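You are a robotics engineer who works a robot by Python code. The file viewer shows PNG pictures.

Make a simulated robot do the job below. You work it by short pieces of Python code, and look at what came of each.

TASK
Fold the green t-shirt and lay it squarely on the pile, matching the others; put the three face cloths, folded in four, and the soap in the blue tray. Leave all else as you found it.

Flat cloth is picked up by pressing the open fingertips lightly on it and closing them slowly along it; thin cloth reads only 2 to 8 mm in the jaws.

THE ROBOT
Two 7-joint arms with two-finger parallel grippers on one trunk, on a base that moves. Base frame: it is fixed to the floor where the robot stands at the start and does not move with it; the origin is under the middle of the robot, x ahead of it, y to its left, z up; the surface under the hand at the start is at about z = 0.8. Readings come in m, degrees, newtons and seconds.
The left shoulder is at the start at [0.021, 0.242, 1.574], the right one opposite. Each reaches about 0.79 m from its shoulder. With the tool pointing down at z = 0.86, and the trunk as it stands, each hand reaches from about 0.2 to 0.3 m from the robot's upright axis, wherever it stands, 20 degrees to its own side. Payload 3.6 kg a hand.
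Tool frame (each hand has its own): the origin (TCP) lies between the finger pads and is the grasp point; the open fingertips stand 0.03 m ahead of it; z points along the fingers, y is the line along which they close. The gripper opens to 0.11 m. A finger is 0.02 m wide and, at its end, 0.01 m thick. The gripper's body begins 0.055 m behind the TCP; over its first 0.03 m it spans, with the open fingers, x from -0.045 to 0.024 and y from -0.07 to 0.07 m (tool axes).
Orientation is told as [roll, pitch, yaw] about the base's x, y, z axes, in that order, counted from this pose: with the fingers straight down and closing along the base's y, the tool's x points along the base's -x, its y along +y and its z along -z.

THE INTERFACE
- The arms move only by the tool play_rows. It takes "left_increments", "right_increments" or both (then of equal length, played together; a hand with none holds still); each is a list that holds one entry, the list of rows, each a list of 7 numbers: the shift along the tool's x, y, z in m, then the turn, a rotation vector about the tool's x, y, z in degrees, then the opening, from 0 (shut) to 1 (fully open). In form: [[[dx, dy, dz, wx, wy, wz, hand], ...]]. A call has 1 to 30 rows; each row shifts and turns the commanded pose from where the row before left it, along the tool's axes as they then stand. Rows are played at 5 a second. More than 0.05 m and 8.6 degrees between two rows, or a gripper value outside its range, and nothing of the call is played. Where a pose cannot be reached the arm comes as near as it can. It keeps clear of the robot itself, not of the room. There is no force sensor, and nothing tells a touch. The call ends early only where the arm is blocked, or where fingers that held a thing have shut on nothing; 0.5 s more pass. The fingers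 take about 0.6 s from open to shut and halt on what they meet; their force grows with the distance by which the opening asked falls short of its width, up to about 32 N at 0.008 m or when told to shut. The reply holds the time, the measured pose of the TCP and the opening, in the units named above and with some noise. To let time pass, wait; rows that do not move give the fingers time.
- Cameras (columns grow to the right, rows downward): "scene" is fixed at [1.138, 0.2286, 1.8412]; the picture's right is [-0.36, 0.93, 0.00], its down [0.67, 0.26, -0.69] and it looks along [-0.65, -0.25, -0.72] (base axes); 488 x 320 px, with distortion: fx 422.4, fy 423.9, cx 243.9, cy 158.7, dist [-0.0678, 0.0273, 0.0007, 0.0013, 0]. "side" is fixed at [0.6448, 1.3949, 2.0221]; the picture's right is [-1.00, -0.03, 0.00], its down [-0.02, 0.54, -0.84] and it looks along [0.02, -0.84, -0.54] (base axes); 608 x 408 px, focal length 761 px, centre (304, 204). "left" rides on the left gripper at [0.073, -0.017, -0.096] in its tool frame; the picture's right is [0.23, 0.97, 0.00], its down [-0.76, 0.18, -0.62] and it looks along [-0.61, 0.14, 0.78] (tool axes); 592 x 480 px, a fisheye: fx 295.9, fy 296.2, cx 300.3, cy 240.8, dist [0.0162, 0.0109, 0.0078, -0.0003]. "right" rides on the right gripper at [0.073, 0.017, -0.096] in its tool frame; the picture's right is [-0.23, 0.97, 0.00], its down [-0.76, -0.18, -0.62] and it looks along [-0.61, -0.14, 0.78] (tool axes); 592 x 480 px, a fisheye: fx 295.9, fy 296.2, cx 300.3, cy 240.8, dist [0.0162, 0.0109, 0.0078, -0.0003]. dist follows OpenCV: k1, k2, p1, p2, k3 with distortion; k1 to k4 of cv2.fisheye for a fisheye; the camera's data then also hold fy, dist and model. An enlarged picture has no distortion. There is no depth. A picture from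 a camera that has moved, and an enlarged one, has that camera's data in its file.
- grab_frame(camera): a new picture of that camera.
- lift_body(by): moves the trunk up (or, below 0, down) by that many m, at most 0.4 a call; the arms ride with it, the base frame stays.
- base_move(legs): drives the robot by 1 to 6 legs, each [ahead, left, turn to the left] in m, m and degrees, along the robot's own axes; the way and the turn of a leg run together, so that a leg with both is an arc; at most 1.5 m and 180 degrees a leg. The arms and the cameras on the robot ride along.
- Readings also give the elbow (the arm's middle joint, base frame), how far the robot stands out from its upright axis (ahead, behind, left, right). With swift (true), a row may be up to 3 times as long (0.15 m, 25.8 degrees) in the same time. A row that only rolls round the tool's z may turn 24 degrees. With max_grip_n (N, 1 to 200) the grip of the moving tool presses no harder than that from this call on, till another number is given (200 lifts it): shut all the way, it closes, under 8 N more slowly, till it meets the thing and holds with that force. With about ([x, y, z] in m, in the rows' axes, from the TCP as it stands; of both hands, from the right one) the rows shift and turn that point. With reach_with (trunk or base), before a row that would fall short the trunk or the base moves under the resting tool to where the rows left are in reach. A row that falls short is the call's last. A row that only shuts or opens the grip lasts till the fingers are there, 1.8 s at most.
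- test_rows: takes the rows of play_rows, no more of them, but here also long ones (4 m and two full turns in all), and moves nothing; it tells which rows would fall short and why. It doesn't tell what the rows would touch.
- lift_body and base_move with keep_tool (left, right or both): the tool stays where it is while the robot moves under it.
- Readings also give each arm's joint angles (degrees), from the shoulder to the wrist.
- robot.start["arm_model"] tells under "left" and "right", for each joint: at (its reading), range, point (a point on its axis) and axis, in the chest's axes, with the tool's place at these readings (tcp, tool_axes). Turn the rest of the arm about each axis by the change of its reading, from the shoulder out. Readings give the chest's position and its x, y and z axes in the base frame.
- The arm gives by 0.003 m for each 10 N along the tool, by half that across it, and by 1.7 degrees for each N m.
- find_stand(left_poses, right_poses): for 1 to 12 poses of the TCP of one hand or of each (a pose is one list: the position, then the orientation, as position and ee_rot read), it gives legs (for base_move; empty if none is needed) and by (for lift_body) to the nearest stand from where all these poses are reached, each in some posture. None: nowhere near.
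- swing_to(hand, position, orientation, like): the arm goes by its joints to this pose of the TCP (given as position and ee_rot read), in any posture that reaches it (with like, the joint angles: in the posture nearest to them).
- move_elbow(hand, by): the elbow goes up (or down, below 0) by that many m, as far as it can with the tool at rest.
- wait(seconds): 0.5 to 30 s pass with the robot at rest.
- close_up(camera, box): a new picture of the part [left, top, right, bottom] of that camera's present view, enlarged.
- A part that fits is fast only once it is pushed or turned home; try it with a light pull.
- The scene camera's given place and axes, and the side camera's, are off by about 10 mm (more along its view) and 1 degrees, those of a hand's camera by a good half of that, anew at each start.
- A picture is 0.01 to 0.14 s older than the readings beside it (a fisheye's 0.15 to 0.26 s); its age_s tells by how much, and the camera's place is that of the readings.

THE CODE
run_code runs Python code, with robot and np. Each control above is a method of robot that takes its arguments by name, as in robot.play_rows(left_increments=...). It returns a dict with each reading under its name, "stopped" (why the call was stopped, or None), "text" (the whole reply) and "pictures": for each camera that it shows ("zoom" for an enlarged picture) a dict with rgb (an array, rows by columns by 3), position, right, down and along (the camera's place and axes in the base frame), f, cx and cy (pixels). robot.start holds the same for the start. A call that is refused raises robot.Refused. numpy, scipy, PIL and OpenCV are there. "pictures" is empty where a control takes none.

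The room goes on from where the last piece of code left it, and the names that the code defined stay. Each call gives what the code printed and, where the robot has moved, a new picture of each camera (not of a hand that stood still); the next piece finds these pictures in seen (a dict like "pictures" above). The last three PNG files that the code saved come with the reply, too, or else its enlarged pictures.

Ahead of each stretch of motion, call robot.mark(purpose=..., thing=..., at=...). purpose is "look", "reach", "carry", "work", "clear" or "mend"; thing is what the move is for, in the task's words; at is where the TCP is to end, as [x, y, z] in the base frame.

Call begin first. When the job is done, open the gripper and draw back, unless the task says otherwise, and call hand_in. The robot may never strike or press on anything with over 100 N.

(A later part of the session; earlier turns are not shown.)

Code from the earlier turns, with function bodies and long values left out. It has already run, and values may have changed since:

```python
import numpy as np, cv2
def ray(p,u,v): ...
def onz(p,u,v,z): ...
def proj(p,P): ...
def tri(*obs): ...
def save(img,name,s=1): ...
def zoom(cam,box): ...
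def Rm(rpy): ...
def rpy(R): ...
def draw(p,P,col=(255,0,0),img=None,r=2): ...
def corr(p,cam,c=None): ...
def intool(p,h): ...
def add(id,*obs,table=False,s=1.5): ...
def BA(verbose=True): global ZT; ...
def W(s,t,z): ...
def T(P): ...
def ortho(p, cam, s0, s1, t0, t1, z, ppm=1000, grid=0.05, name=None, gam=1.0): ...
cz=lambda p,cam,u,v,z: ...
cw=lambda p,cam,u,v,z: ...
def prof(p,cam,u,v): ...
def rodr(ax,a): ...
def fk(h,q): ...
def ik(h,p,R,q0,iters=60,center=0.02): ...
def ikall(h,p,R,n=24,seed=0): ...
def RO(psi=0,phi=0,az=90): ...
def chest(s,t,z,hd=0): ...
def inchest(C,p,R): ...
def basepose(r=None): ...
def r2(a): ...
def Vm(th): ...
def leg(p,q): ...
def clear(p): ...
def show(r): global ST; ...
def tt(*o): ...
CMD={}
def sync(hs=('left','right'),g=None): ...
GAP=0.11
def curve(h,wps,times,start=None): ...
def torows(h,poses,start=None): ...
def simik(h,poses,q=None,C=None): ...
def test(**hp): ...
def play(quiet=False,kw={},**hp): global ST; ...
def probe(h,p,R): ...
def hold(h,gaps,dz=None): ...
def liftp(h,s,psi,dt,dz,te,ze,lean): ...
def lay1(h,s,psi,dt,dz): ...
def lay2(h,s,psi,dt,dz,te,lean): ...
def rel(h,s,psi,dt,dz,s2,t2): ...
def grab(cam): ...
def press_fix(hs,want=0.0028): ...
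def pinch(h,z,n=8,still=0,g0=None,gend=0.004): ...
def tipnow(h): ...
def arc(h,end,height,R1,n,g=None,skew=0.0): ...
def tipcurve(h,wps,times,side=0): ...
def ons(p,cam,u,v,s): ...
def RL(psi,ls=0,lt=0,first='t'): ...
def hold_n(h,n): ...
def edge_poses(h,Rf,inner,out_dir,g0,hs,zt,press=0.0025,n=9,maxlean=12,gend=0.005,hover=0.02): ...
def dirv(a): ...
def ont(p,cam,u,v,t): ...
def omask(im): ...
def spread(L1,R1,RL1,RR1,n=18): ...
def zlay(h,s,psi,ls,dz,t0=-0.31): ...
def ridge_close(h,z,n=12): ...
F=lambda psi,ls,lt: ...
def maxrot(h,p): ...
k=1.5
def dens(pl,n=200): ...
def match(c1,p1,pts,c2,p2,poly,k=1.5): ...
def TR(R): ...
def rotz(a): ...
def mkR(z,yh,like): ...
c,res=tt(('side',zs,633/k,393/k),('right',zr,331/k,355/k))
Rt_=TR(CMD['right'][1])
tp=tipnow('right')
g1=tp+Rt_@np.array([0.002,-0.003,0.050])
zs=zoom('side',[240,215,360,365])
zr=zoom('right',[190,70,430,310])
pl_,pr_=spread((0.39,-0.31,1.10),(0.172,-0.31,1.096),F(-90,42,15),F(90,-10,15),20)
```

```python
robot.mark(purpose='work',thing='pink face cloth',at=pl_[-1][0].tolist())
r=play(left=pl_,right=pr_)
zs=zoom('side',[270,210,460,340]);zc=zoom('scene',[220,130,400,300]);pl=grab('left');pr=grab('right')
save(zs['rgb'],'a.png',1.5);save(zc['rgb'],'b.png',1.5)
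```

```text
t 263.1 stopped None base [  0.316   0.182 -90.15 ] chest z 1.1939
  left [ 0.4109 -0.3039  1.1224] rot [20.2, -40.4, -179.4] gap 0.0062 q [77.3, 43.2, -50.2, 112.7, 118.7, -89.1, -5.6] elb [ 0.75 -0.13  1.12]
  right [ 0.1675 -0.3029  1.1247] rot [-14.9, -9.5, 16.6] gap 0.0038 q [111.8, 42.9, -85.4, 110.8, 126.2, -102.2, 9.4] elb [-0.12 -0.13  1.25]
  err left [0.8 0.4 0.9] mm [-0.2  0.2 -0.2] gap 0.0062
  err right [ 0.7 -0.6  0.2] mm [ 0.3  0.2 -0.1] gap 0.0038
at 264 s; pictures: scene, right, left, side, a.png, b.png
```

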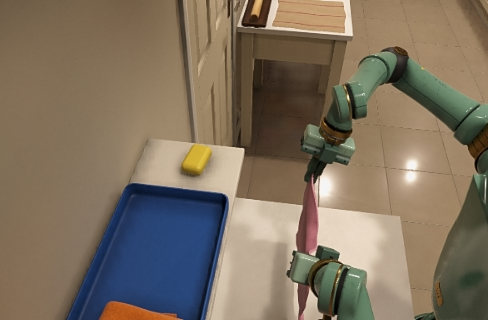

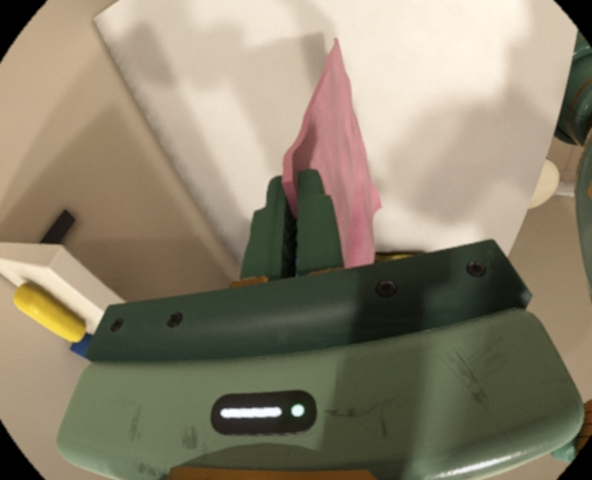

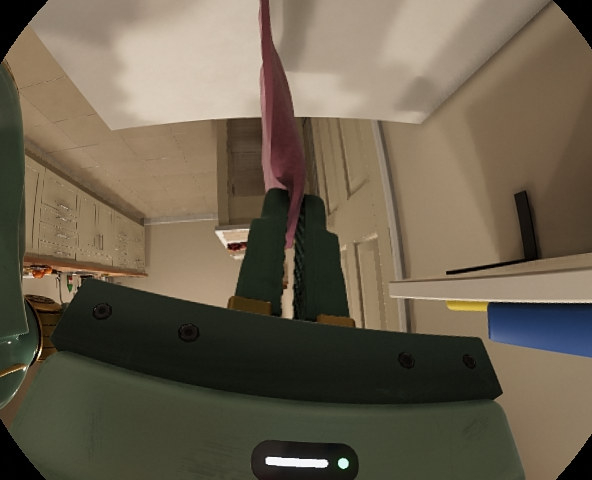

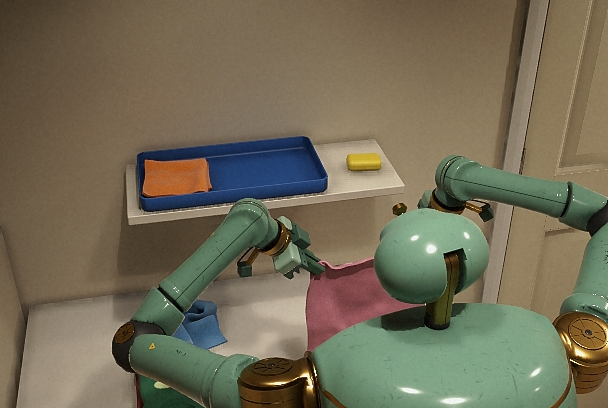

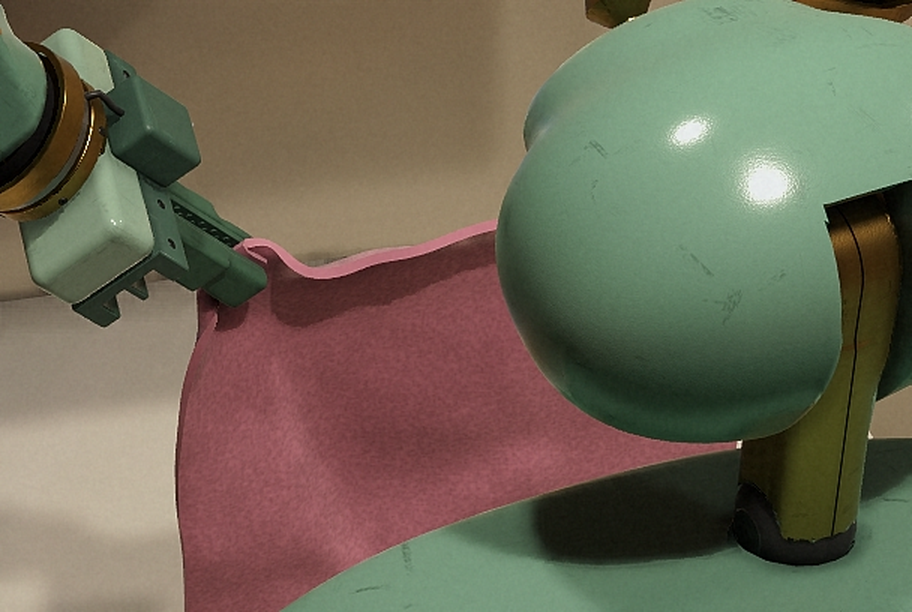

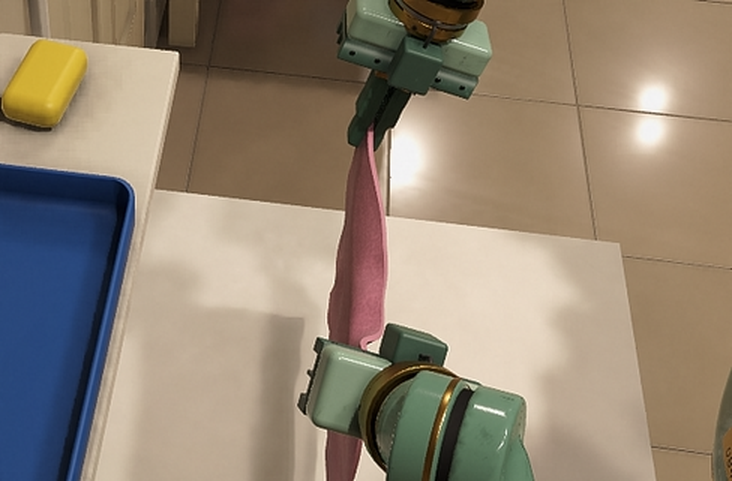

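```python
print(ont(zs,'side',178/k,500/k,-0.31),ont(zs,'side',186/k,610/k,-0.31),ont(zs,'side',400/k,250/k,-0.30))
pl_=zlay('left',0.393,-90,38,0);pr_=zlay('right',0.170,90,-10,-0.004)
print(maxrot('left',pl_),maxrot('right',pr_))
test(left=pl_,right=pr_);simik('left',pl_);simik('right',pr_)
def lowest(pose):
    p,R,g=pose
    pts=[p+R@np.array([x,y,z]) for x in (-0.045,0.024) for y in (-0.07,0.07) for z in (-0.055,-0.085)]
    cam=p+R@np.array([0.073,0,-0.096])
    return min(q[2] for q in pts).round(3),T(cam).round(3)
print(lowest(pl_[-1]),lowest(pr_[-1]))
```

```text
[ 0.418  -0.31    0.9726] [ 0.4143 -0.31    0.9062] [ 0.3224 -0.3     1.1037]
(np.float64(0.0245), np.float64(6.0)) (np.float64(0.0245), np.float64(6.0))
every row is in reach
    left 2 [ 0.411 -0.305  1.1  ] [ 77.  43. -53. 112. 117. -89.  -5.] err 0.000 0.0 elb [ 0.75 -0.13  1.12] wr [ 0.53 -0.27  1.24]
    left 5 [ 0.411 -0.305  1.058] [ 73.  43. -55. 112. 113. -87.  -7.] err 0.000 0.0 elb [ 0.75 -0.12  1.1 ] wr [ 0.53 -0.27  1.2 ]
    left 8 [ 0.411 -0.264  1.008] [ 63.  48. -56. 123. 101. -80.  -7.] err 0.000 0.0 elb [ 0.77 -0.09  1.07] wr [ 0.53 -0.23  1.15]
    left 11 [ 0.411 -0.218  0.971] [ 57.  51. -58. 129.  98. -77.  -4.] err 0.000 0.0 elb [ 0.78 -0.07  1.06] wr [ 0.53 -0.19  1.12]
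    left 14 [ 0.411 -0.207  0.937] [ 56.  50. -61. 124. 103. -77.  -5.] err 0.000 0.0 elb [ 0.78 -0.06  1.05] wr [ 0.53 -0.21  1.09]
    left 17 [ 0.411 -0.235  0.903] [ 58.  43. -64. 105. 121. -84. -11.] err 0.000 0.0 elb [ 0.75 -0.09  1.04] wr [ 0.53 -0.28  1.05]
    left 20 [ 0.411 -0.273  0.871] [ 60.  34. -65.  82. 134. -95. -14.] err 0.000 0.0 elb [ 0.71 -0.12  1.03] wr [ 0.53 -0.34  1.  ]
    left 23 [ 0.411 -0.295  0.852] [  60.   27.  -63.   67.  138. -104.  -15.] err 0.000 0.0 elb [ 0.67 -0.13  1.02] wr [ 0.53 -0.38  0.98]
    left 24 [ 0.411 -0.298  0.849] [  60.   25.  -62.   64.  139. -107.  -15.] err 0.000 0.0 elb [ 0.66 -0.13  1.02] wr [ 0.53 -0.38  0.97]
    right 2 [ 0.166 -0.303  1.102] [ 109.   43.  -85.  111.  124. -101.    8.] err 0.000 0.0 elb [-0.12 -0.13  1.24] wr [ 0.13 -0.26  1.28]
    right 5 [ 0.165 -0.304  1.06 ] [103.  44. -86. 112. 118. -98.   7.] err 0.000 0.0 elb [-0.12 -0.13  1.21] wr [ 0.13 -0.27  1.24]
    right 8 [ 0.165 -0.263  1.01 ] [ 96.  48. -88. 124. 106. -94.  13.] err 0.000 0.0 elb [-0.14 -0.12  1.18] wr [ 0.13 -0.22  1.19]
    right 11 [ 0.165 -0.217  0.973] [ 91.  50. -90. 130. 104. -93.  18.] err 0.000 0.0 elb [-0.15 -0.11  1.17] wr [ 0.13 -0.19  1.16]
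    right 14 [ 0.165 -0.207  0.939] [ 87.  48. -91. 125. 109. -92.  14.] err 0.000 0.0 elb [-0.14 -0.11  1.15] wr [ 0.13 -0.21  1.13]
    right 17 [ 0.165 -0.237  0.905] [ 84.  41. -91. 103. 126. -97.   2.] err 0.000 0.0 elb [-0.11 -0.13  1.13] wr [ 0.13 -0.29  1.08]
    right 20 [ 0.165 -0.276  0.872] [  80.   30.  -90.   78.  139. -109.   -7.] err 0.000 0.0 elb [-0.06 -0.16  1.1 ] wr [ 0.13 -0.36  1.04]
    right 23 [ 0.165 -0.298  0.853] [  77.   22.  -87.   61.  144. -118.  -10.] err 0.000 0.0 elb [-0.02 -0.17  1.08] wr [ 0.13 -0.4   1.01]
    right 24 [ 0.165 -0.301  0.85 ] [  76.   21.  -86.   56.  145. -122.  -10.] err 0.000 0.0 elb [-0.01 -0.17  1.08] wr [ 0.13 -0.41  1.  ]
(np.float64(0.833), array([ 0.528, -0.315,  0.875])) (np.float64(0.851), array([ 0.076, -0.348,  0.917]))
at 264 s; pictures: scene, side
```

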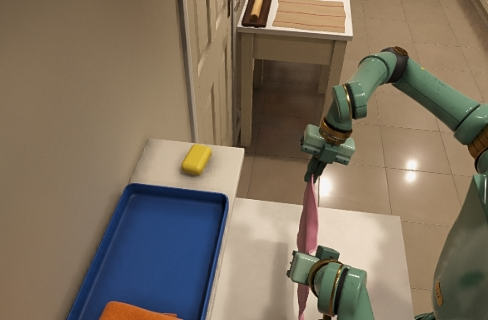

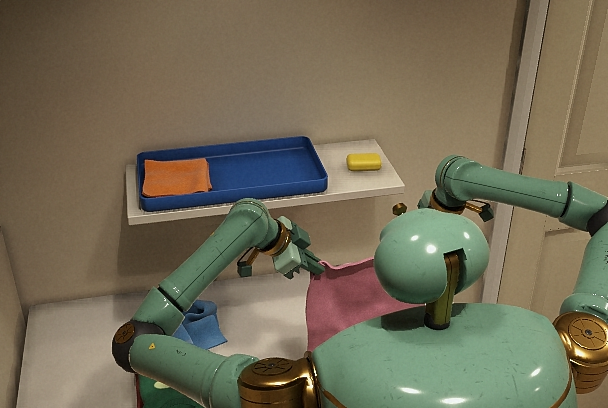

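```python
robot.mark(purpose='work',thing='pink face cloth',at=pl_[-1][0].tolist())
r=play(left=pl_,right=pr_)
pl=grab('left');pr=grab('right');zc=zoom('scene',[250,200,430,320])
save(pl['rgb'],'a.png',2);save(pr['rgb'],'b.png',2);save(zc['rgb'],'c.png',2)
```

```text
t 270.1 stopped None base [  0.316   0.182 -90.15 ] chest z 1.1939
  left [ 0.411  -0.2971  0.8505] rot [-41.6, -30.4, -141.6] gap 0.0062 q [62.6, 26.3, -67.1, 64.9, 141.5, -103.1, -16.7] elb [ 0.67 -0.14  1.03]
  right [ 0.1655 -0.3003  0.8501] rot [35.3, -8.3, 8.5] gap 0.0036 q [81.4, 20.7, -96.8, 57.2, 149.9, -113.8, -15.5] elb [-0.01 -0.18  1.1 ]
  err left [-0.4  0.5  1.1] mm [-0.1  0.1  0.1] gap 0.0062
  err right [ 0.7  0.7 -0.1] mm [-0.1 -0.1  0.1] gap 0.0036
at 270 s; pictures: scene, right, left, side, a.png, b.png, c.png
```

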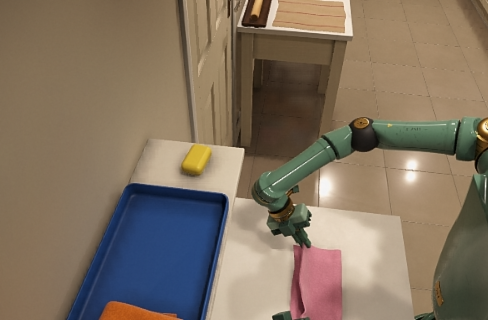

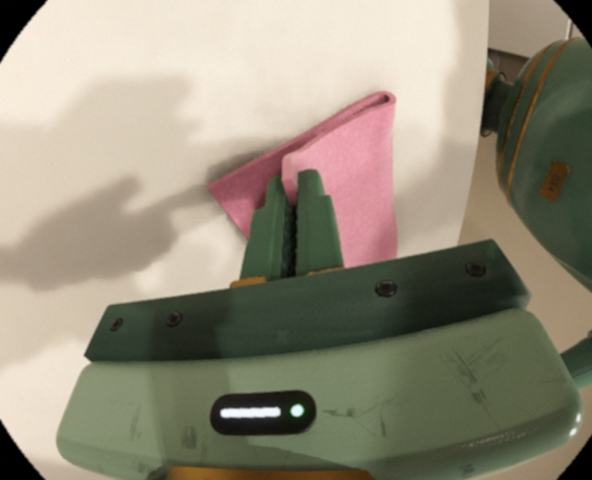

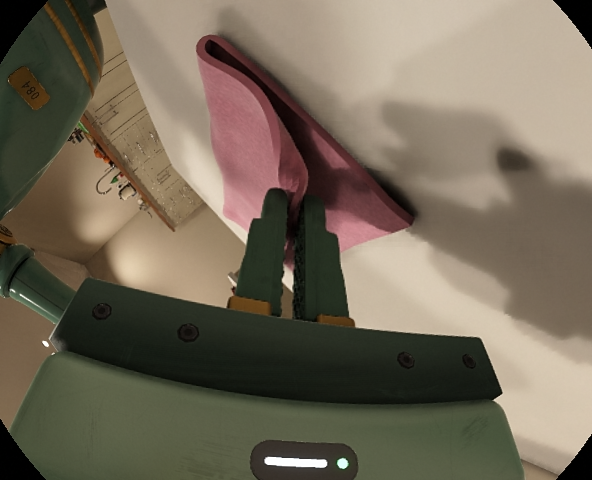

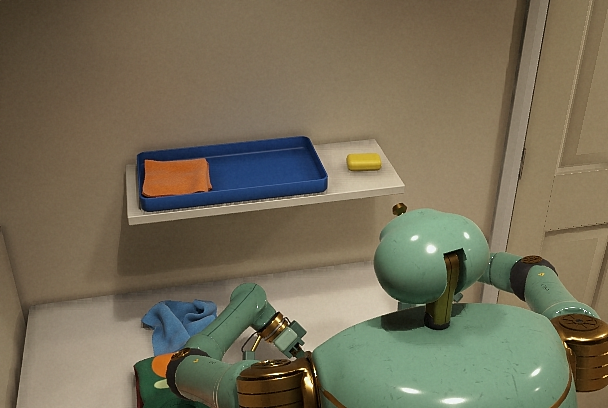

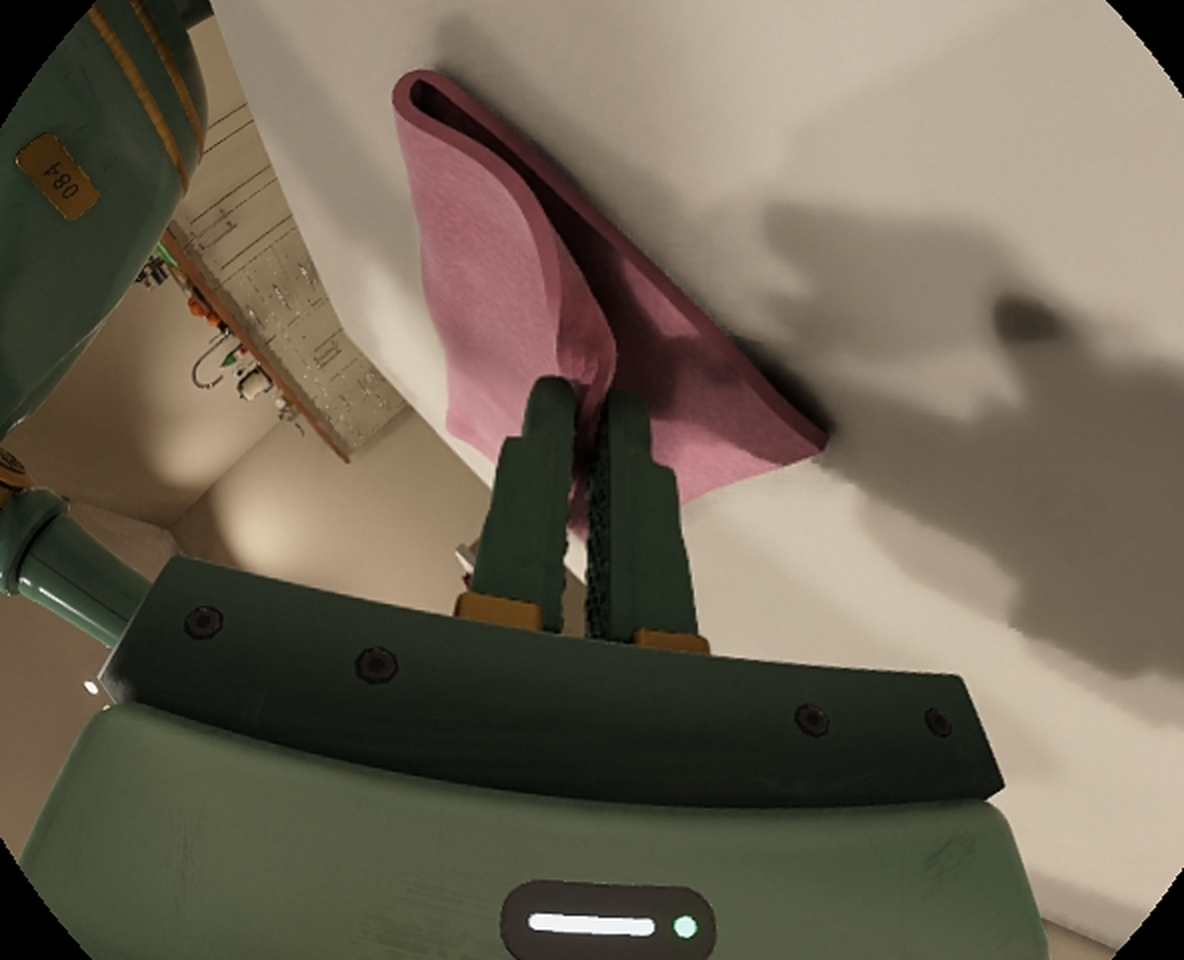

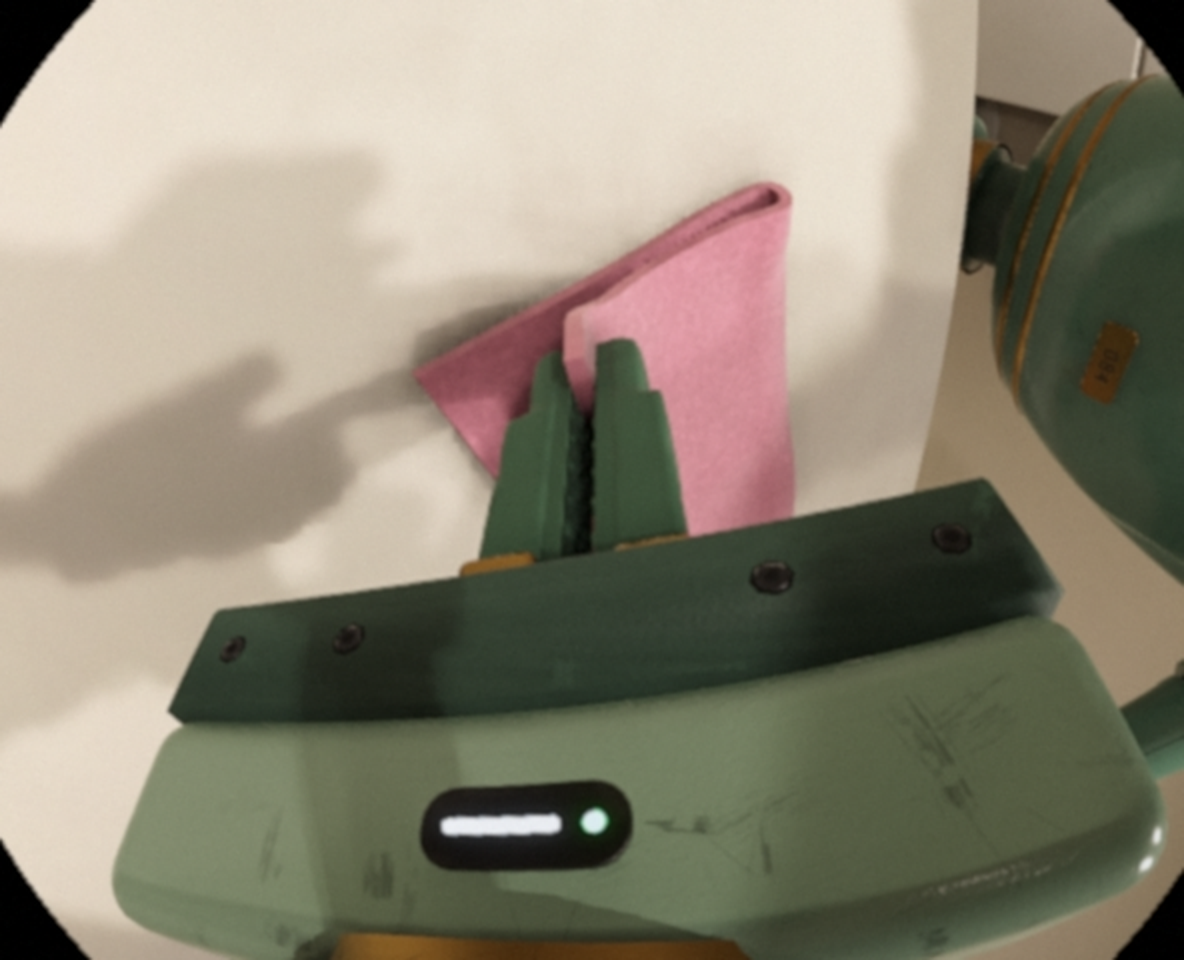

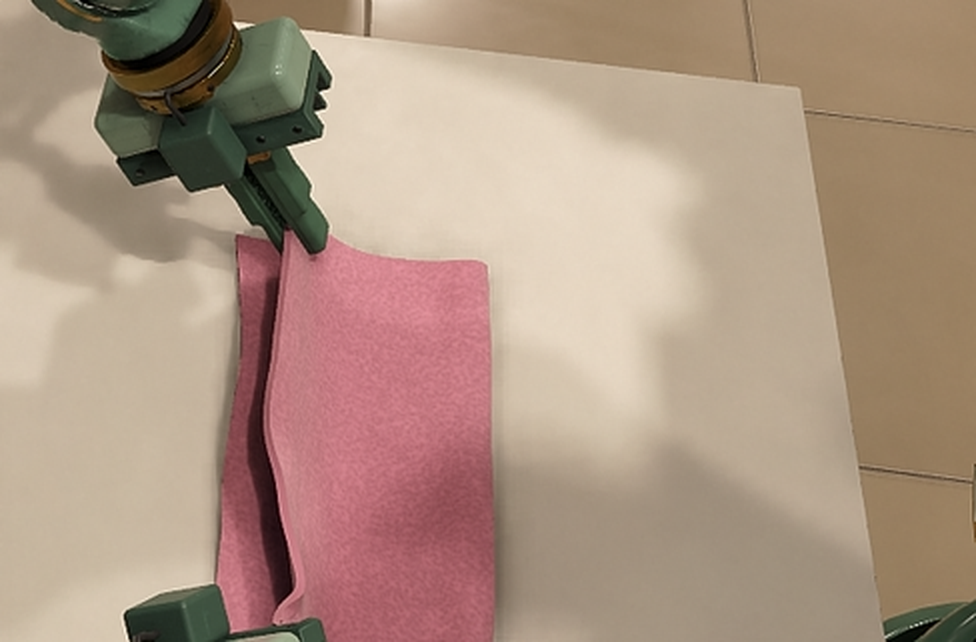

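```python
print('L bottom corner',cz(pl,'left',827/2,440/2,0.8075),'fold',cz(pl,'left',410/2,75/2,0.811))
print('R bottom corner',cz(pr,'right',417/2,376/2,0.803),'fold',cz(pr,'right',782/2,187/2,0.806))
print('scene: R bottom',cz(zc,'scene',236/2,235/2,0.804),'fold R',cz(zc,'scene',488/2,262/2,0.81),'fold mid',cz(zc,'scene',497/2,600/2,0.81),'bottom edge',cz(zc,'scene',218/2,580/2,0.804))
print('R top corner',tt(('right',pr,570/2,370/2),('scene',zc,286/2,231/2)))
print('top edge mid',ons(zc,'scene',264/2,400/2,0.28),tipnow('left'),tipnow('right'))
a=ortho(zc,'scene',0.1,0.45,-0.37,-0.12,0.808,ppm=2500,grid=0.02,name='a.png')
```

```text
L bottom corner [ 0.4239 -0.329   0.8075] fold [ 0.4305 -0.1952  0.811 ]
R bottom corner [ 0.1548 -0.3191  0.803 ] fold [ 0.1611 -0.1829  0.806 ]
scene: R bottom [ 0.1575 -0.3232  0.804 ] fold R [ 0.1583 -0.187   0.81  ] fold mid [ 0.3503 -0.1863  0.81  ] bottom edge [ 0.3573 -0.3197  0.804 ]
R top corner (array([ 0.1637, -0.2935,  0.8252]), [0.0043, 0.0043])
top edge mid [ 0.28   -0.3055  0.8443] [ 0.393 -0.284  0.83 ] [ 0.17  -0.284  0.826]
at 270 s; pictures: a.png
```

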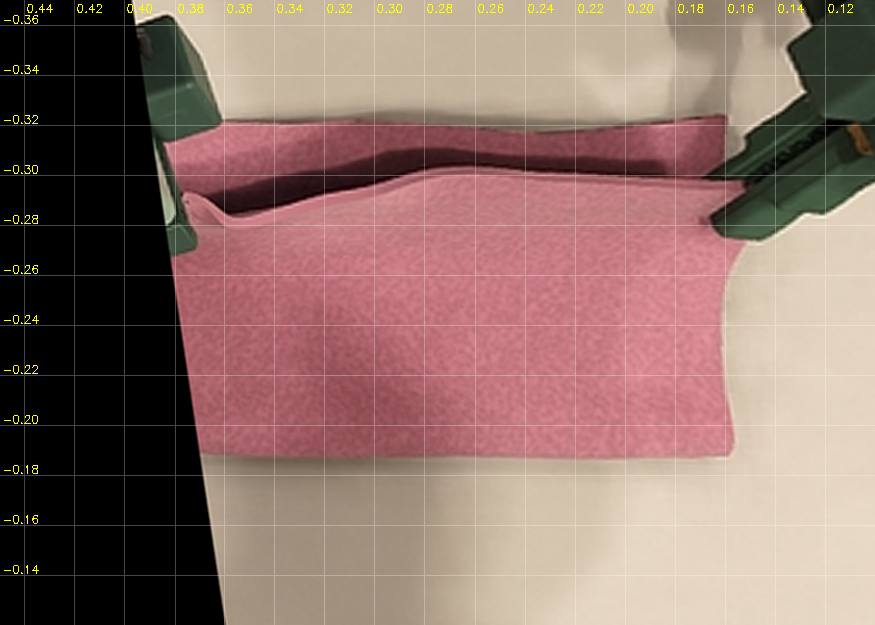

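```python
NEAR=(0,1,0);FAR=(0,-1,0)
pl_=tipcurve('left',[((0.396,-0.290,0.828),F(-90,38,-33),0.0),((0.398,-0.286,0.831),F(-90,36,-26),0.02),((0.416,-0.299,0.8225),F(-90,32,-13),None),((0.44,-0.315,0.823),F(-90,28,-5),None),((0.445,-0.315,0.87),F(-98,20,0),0.03)],[3,6,9,12,15],side=NEAR)
l2=curve('left',[((0.37,-0.285,0.93),RO(-140),0.06),((0.292,-0.26,0.915),RO(-179),0.074)],[7,14],start=list(pl_[-1]))
pl_=pl_+l2
pr_=tipcurve('right',[((0.169,-0.294,0.813),None,0.0),((0.169,-0.294,0.812),None,0.016),((0.160,-0.328,0.822),F(90,-12,-33),None),((0.14,-0.345,0.87),F(90,-20,-20),0.03),((0.115,-0.33,0.945),F(90,-45,0),0.05)],[3,6,10,14,22],side=FAR)
pr_=pr_+[pr_[-1]]*(len(pl_)-len(pr_))
print(len(pl_),maxrot('left',pl_),maxrot('right',pr_))
def fing(pose):
    p,R,g=pose;gg=max(g*GAP,0.004)/2
    return [min((p+R@np.array([x,sg*y,0.03]))[2] for x in (-0.01,0.01) for y in (gg,gg+0.01)).round(4) for sg in (1,-1)]
for i in range(0,15): print(i,fing(pl_[i]),lowest(pl_[i])[0],fing(pr_[i]))
test(left=pl_,right=pr_)
```

```text
29 (np.float64(0.0239), np.float64(6.62)) (np.float64(0.0162), np.float64(3.99))
0 [np.float64(0.8167), np.float64(0.8246)] 0.832 [np.float64(0.8235), np.float64(0.8154)]
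1 [np.float64(0.8141), np.float64(0.8219)] 0.831 [np.float64(0.8191), np.float64(0.8111)]
2 [np.float64(0.8128), np.float64(0.8204)] 0.83 [np.float64(0.8165), np.float64(0.8084)]
3 [np.float64(0.8125), np.float64(0.821)] 0.834 [np.float64(0.817), np.float64(0.8082)]
4 [np.float64(0.8115), np.float64(0.8226)] 0.839 [np.float64(0.8197), np.float64(0.8078)]
5 [np.float64(0.8104), np.float64(0.8235)] 0.843 [np.float64(0.8226), np.float64(0.8077)]
6 [np.float64(0.8106), np.float64(0.8217)] 0.85 [np.float64(0.8232), np.float64(0.8085)]
7 [np.float64(0.809), np.float64(0.818)] 0.855 [np.float64(0.8251), np.float64(0.8106)]
8 [np.float64(0.8095), np.float64(0.8162)] 0.861 [np.float64(0.828), np.float64(0.8137)]
9 [np.float64(0.8113), np.float64(0.8166)] 0.867 [np.float64(0.8317), np.float64(0.8175)]
10 [np.float64(0.8132), np.float64(0.8172)] 0.873 [np.float64(0.8399), np.float64(0.8252)]
11 [np.float64(0.8153), np.float64(0.8179)] 0.879 [np.float64(0.8527), np.float64(0.838)]
12 [np.float64(0.8295), np.float64(0.8308)] 0.898 [np.float64(0.8669), np.float64(0.8524)]
13 [np.float64(0.8542), np.float64(0.854)] 0.927 [np.float64(0.8788), np.float64(0.8651)]
14 [np.float64(0.8683), np.float64(0.8664)] 0.939 [np.float64(0.8889), np.float64(0.8761)]
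every row is in reach
at 270 s; pictures: scene, side
```

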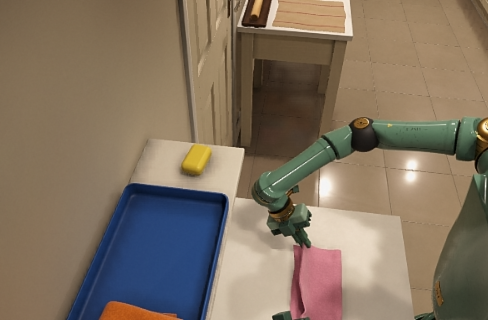

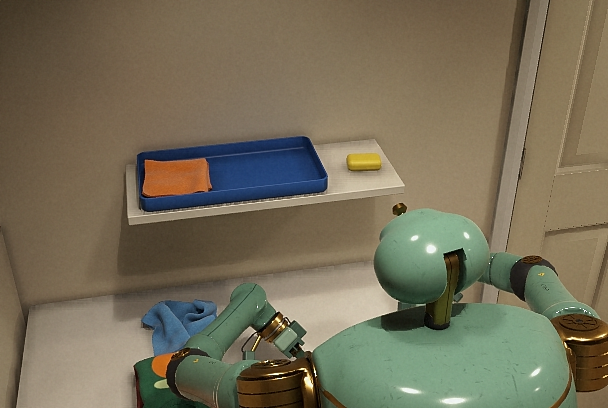

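```python
robot.mark(purpose='clear',thing='pink face cloth',at=pl_[17][0].tolist())
r=play(left=pl_[:18],right=pr_[:18])
pl=grab('left');pr=grab('right');zc=zoom('scene',[250,200,430,320])
save(pl['rgb'],'a.png',2);save(zc['rgb'],'c.png',2)
```

```text
t 274.5 stopped None base [  0.316   0.182 -90.15 ] chest z 1.1943
  left [ 0.4284 -0.3186  0.9123] rot [3.5, -10.9, 167.7] gap 0.0434 q [72.8, 31.9, -71.5, 94.2, 109.6, -105.2, -24.6] elb [ 0.7  -0.15  1.08]
  right [ 0.1068 -0.3179  0.9467] rot [11.7, -32.0, 9.3] gap 0.0408 q [77.9, 49.0, -75.8, 88.0, 136.7, -92.2, -28.1] elb [-0.15 -0.1   1.12]
  err left [-0.1  0.1  1. ] mm [-0.1 -0.1  0.1] gap 0.0434
  err right [-0.1 -0.3 -0.7] mm [-0.1  0.1  0.3] gap 0.0408
at 274 s; pictures: scene, right, left, side, a.png, c.png
```

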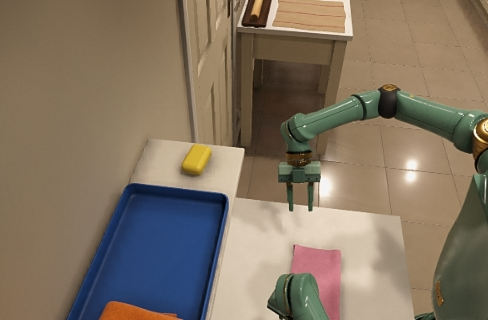

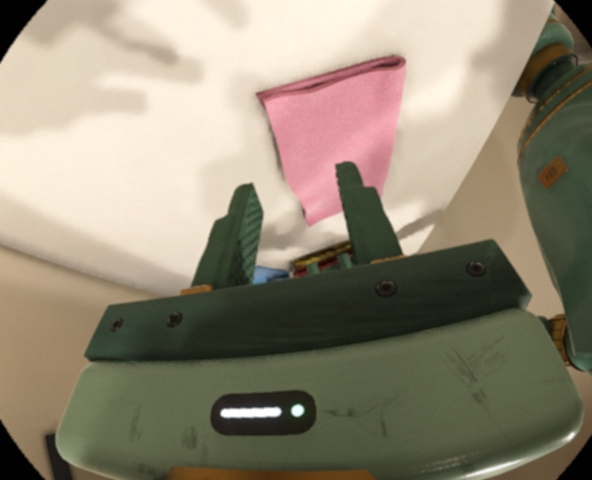

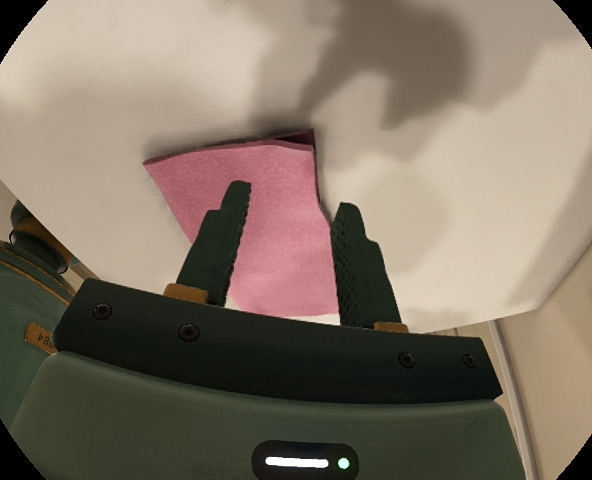

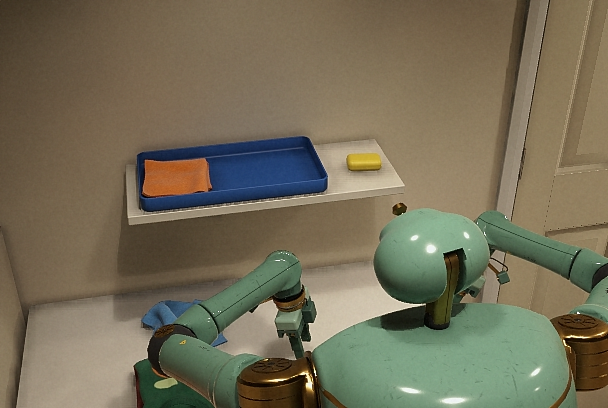

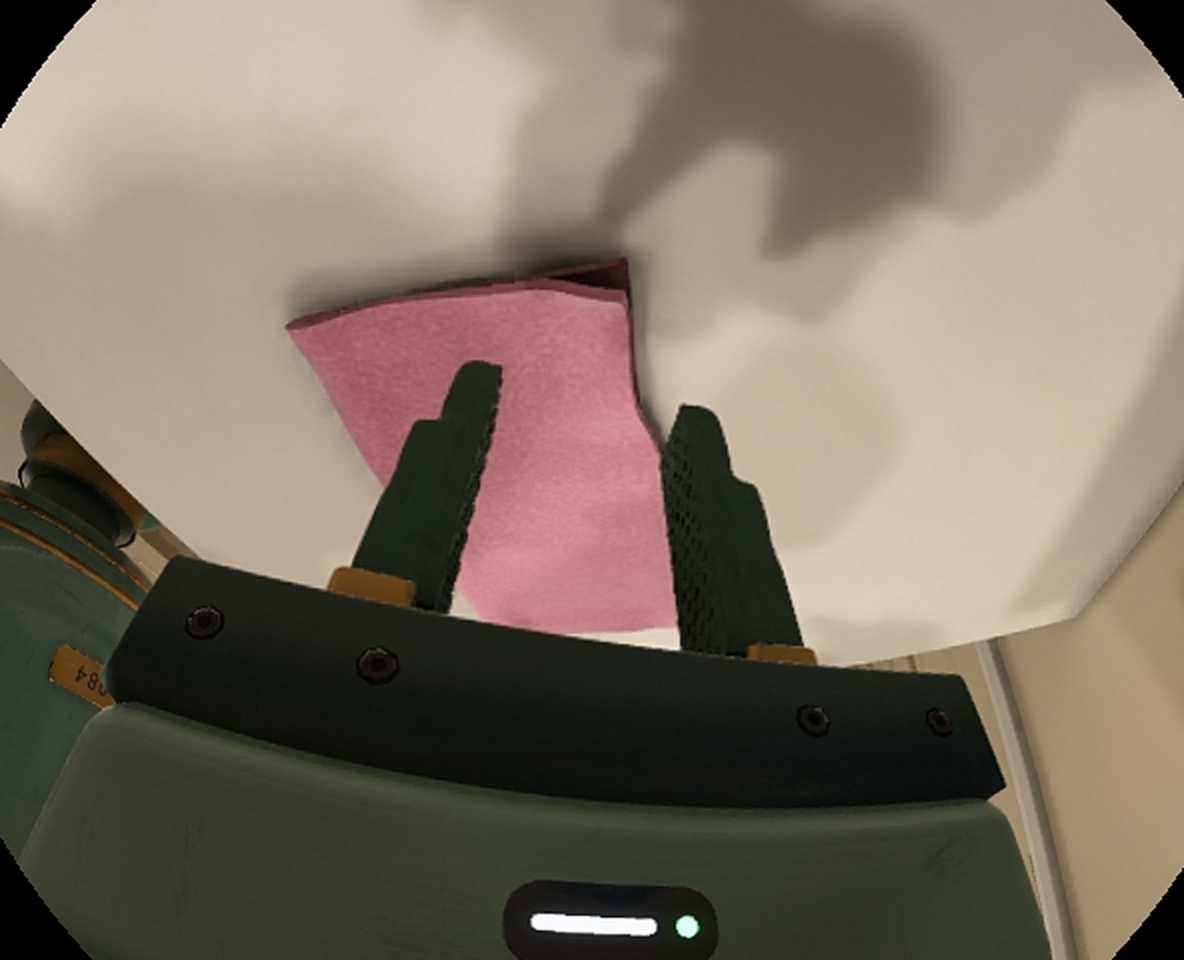

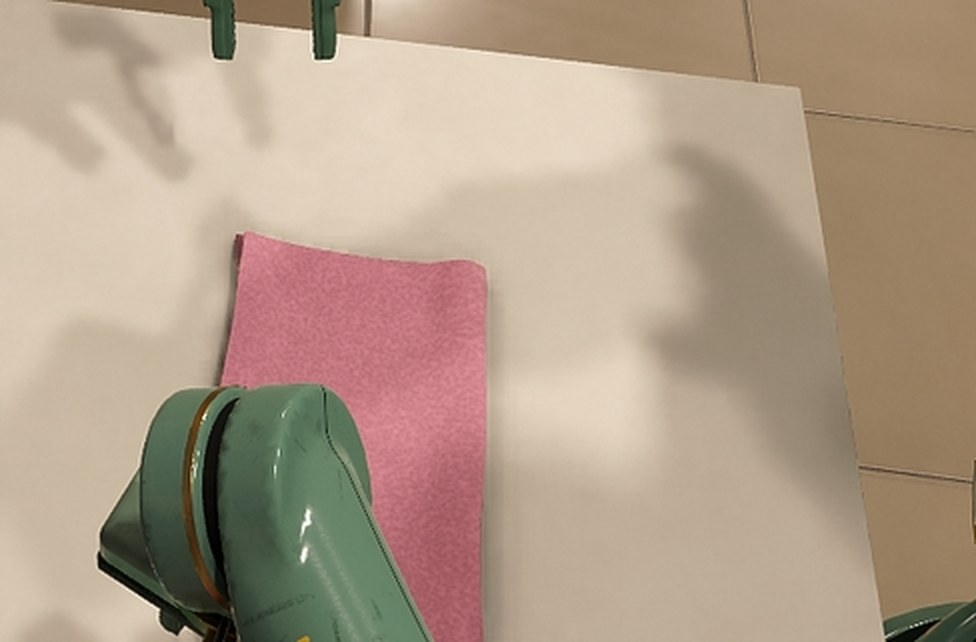

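```python
a=ortho(pl,'left',0.12,0.47,-0.37,-0.14,0.811,ppm=2500,grid=0.02,name='a.png')
a=ortho(pr,'right',0.12,0.47,-0.37,-0.14,0.807,ppm=2500,grid=0.02,name='b.png')
```

```text
at 274 s; pictures: a.png, b.png
```

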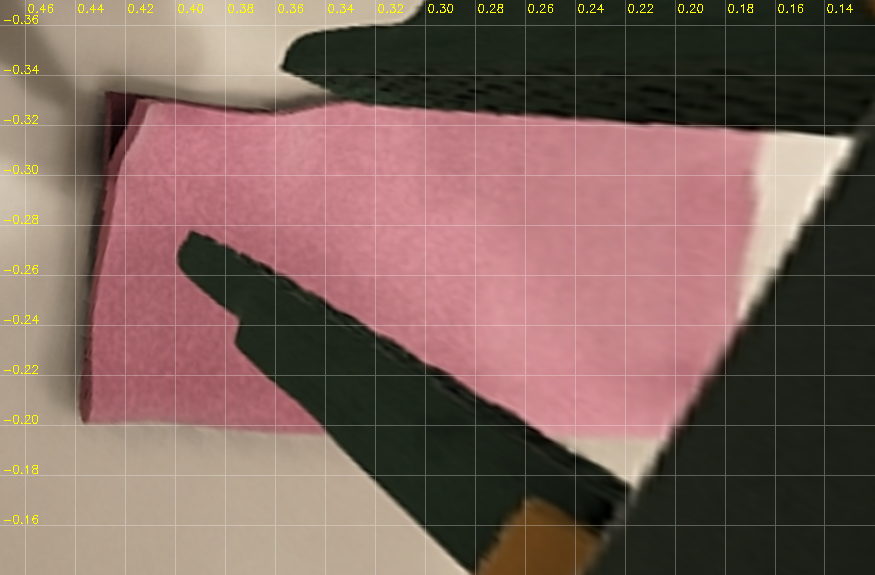

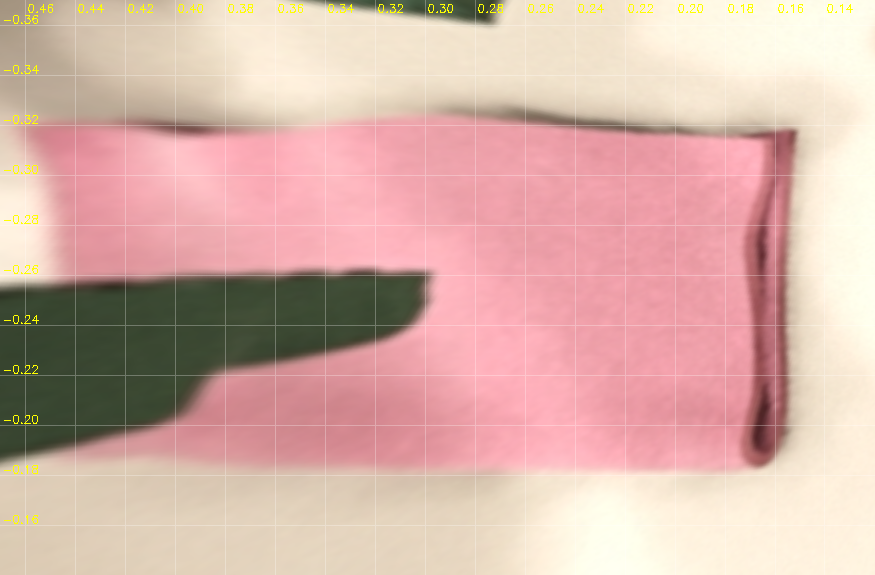

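```python
cs,ct=0.297,-0.263
pl_=curve('left',[((0.36,-0.29,0.925),RO(-142),0.062),((cs+0.003,ct-0.001,0.885),RO(-177),0.074),((cs,ct,0.85),RO(-180),None),((cs,ct,0.8375),None,None)],[5,10,13,16])
pr2=pr_[18:];pr2=(pr2+[pr2[-1]]*16)[:16]
print(maxrot('left',pl_));r_=test(left=pl_,right=pr2)
if 'every row' in r_['text']:
    robot.mark(purpose='reach',thing='pink face cloth',at=pl_[-1][0].tolist())
    r=play(left=pl_,right=pr2)
    pl=grab('left');a=ortho(pl,'left',0.12,0.47,-0.37,-0.14,0.811,ppm=2500,grid=0.02,name='a.png')
```

```text
(np.float64(0.0198), np.float64(7.0))
every row is in reach
t 277.9 stopped None base [  0.316   0.182 -90.15 ] chest z 1.1931
  left [ 0.2973 -0.2633  0.8403] rot [0.3, -0.2, 104.1] gap 0.0744 q [66.2, 7.8, -78.6, 85.5, 95.6, -113.6, -68.6] elb [ 0.57 -0.16  1.03]
  right [ 0.094  -0.3004  0.9659] rot [0.1, -44.8, 14.2] gap 0.0502 q [68.7, 59.6, -66.9, 98.4, 136.3, -77.3, -41.9] elb [-0.18 -0.05  1.11]
  err left [ 0.3 -0.3  2.8] mm [ 0.2  0.3 -0. ] gap 0.0744
  err right [ 0.2 -0.4 -0.3] mm [0.1 0.2 0.1] gap 0.0502
at 278 s; pictures: scene, right, left, side, a.png
```

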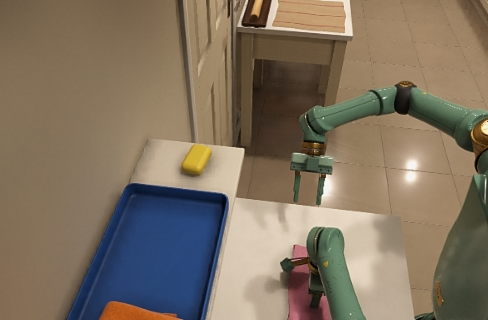

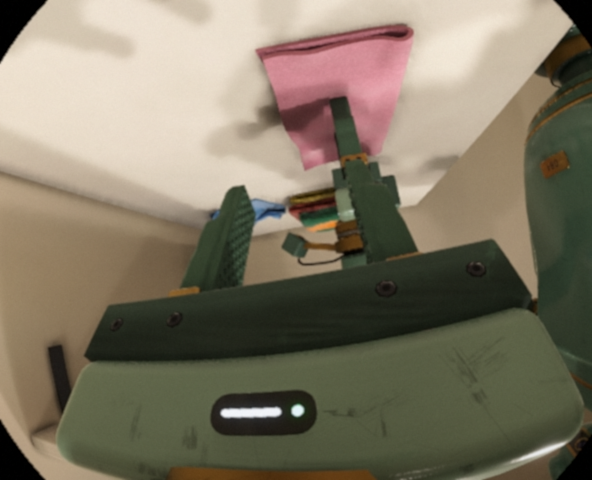

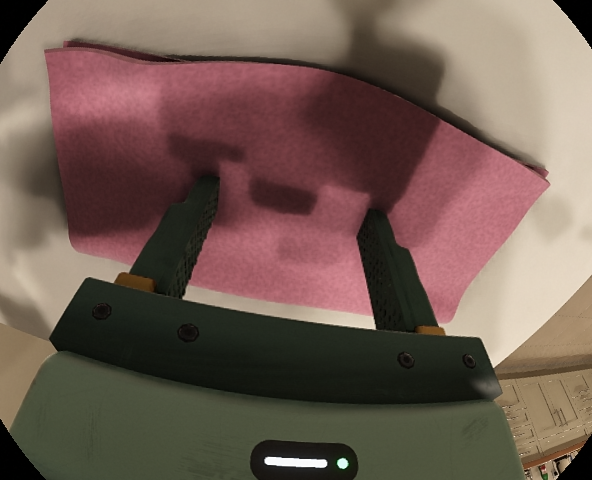

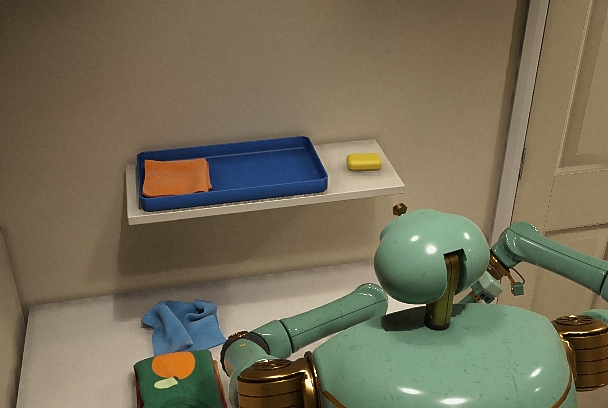

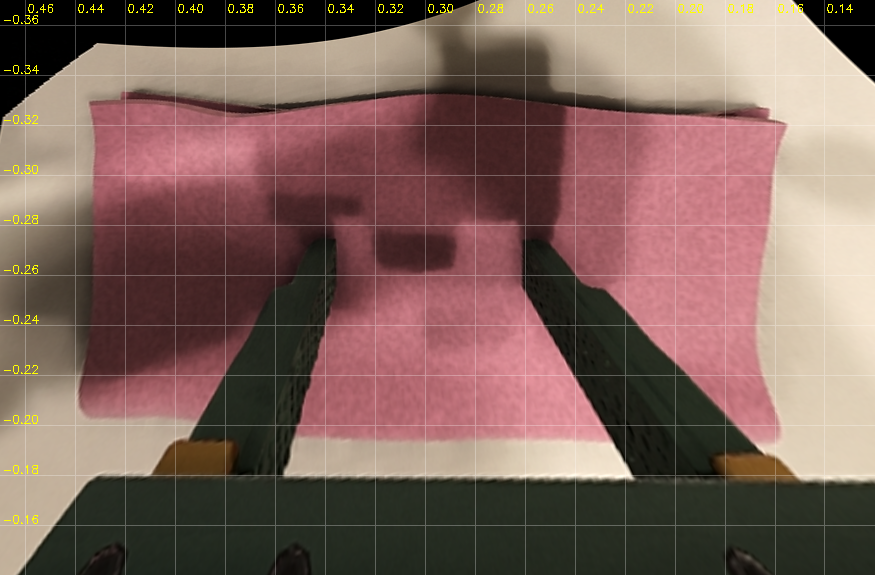

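```python
cl=ridge_close('left',0.8403-0.003)
robot.mark(purpose='work',thing='pink face cloth',at=cl[-1][0].tolist())
r=play(left=cl)
pl=grab('left');pr=grab('right');save(pl['rgb'],'a.png',1.5);zr=zoom('right',[230,10,430,210]);save(zr['rgb'],'b.png',1)
```

```text
t 282.3 stopped None base [  0.316   0.182 -90.15 ] chest z 1.1931
  left [ 0.2968 -0.263   0.8404] rot [0.2, 0.3, 104.3] gap 0.0106 q [66.3, 7.8, -78.9, 85.9, 95.1, -113.6, -68.1] elb [ 0.57 -0.16  1.03]
  right [ 0.0941 -0.3005  0.9658] rot [0.1, -44.8, 14.2] gap 0.0502 q [68.7, 59.6, -66.9, 98.4, 136.3, -77.3, -41.9] elb [-0.18 -0.05  1.11]
  err left [-0.2 -0.4  3.1] mm [-0.3  0.2  0.1] gap 0.0106
at 282 s; pictures: scene, left, side, a.png, b.png
```

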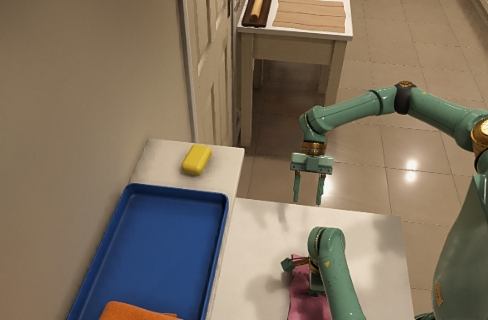

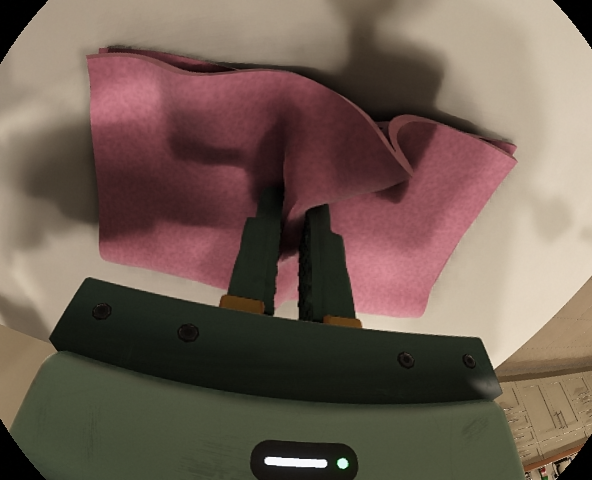

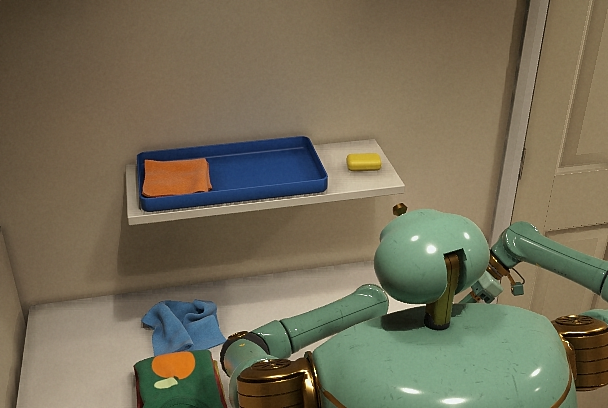

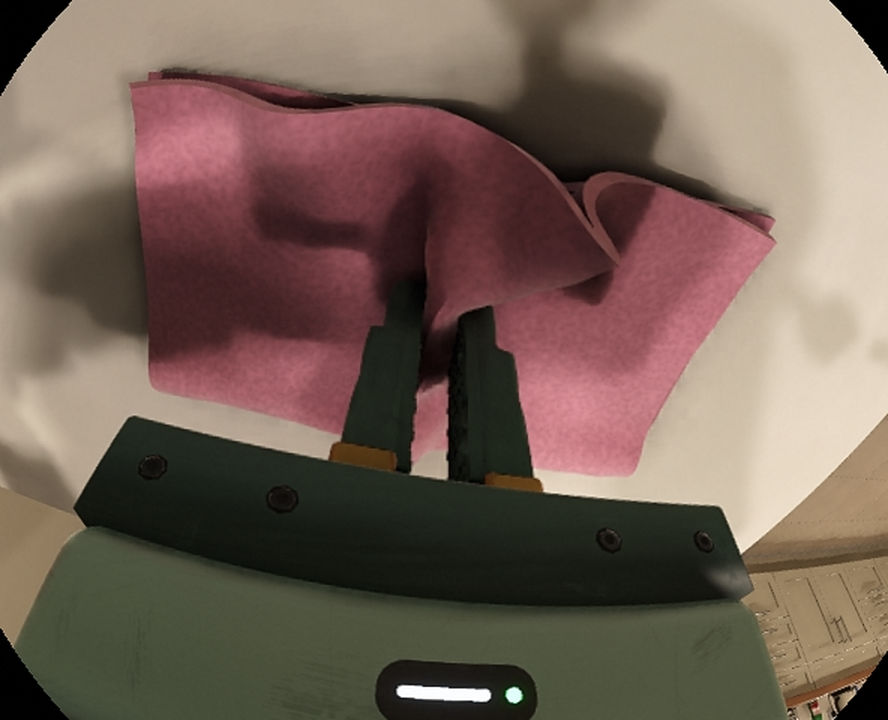

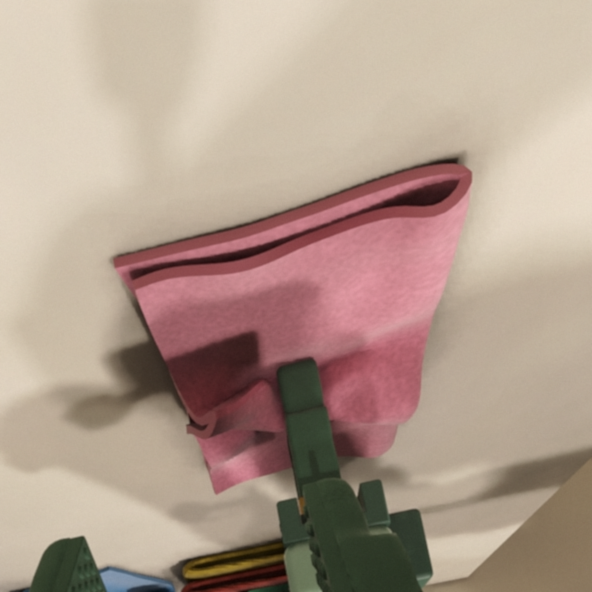

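```python
S2=0.483
up=tipcurve('left',[((0.297,-0.263,0.91),RO(-180),None),((0.35,-0.272,1.04),RL(-150,0,8),None),((0.45,-0.315,1.22),F(-112,0,27),None),((S2,-0.385,1.335),F(-90,0,40),None)],[6,12,20,28])
print(maxrot('left',up));r_=test(left=up)
if 'every row' in r_['text']:
    robot.mark(purpose='carry',thing='pink face cloth',at=up[-1][0].tolist())
    r=play(left=up[:12])
    pl=grab('left');save(pl['rgb'],'a.png',1.5);zr=zoom('right',[200,60,420,280]);save(zr['rgb'],'b.png',1);zs=zoom('side',[270,250,400,350]);save(zs['rgb'],'c.png',1)
```

```text
(np.float64(0.0283), np.float64(5.29))
every row is in reach
t 285.3 stopped None base [  0.316   0.182 -90.15 ] chest z 1.1947
  left [ 0.3509 -0.2682  1.0707] rot [4.1, 7.0, 134.1] gap 0.0103 q [100.2, 19.7, -80.1, 105.2, 129.2, -123.0, -22.5] elb [ 0.63 -0.19  1.21]
  right [ 0.0939 -0.3008  0.9657] rot [0.2, -44.8, 14.2] gap 0.0502 q [68.5, 59.5, -67.0, 98.2, 136.3, -77.2, -42.1] elb [-0.18 -0.05  1.11]
  err left [ 0.9 -0.4  1. ] mm [-0.1  0.  -0.3] gap 0.0103
at 286 s; pictures: scene, left, side, a.png, b.png, c.png
```

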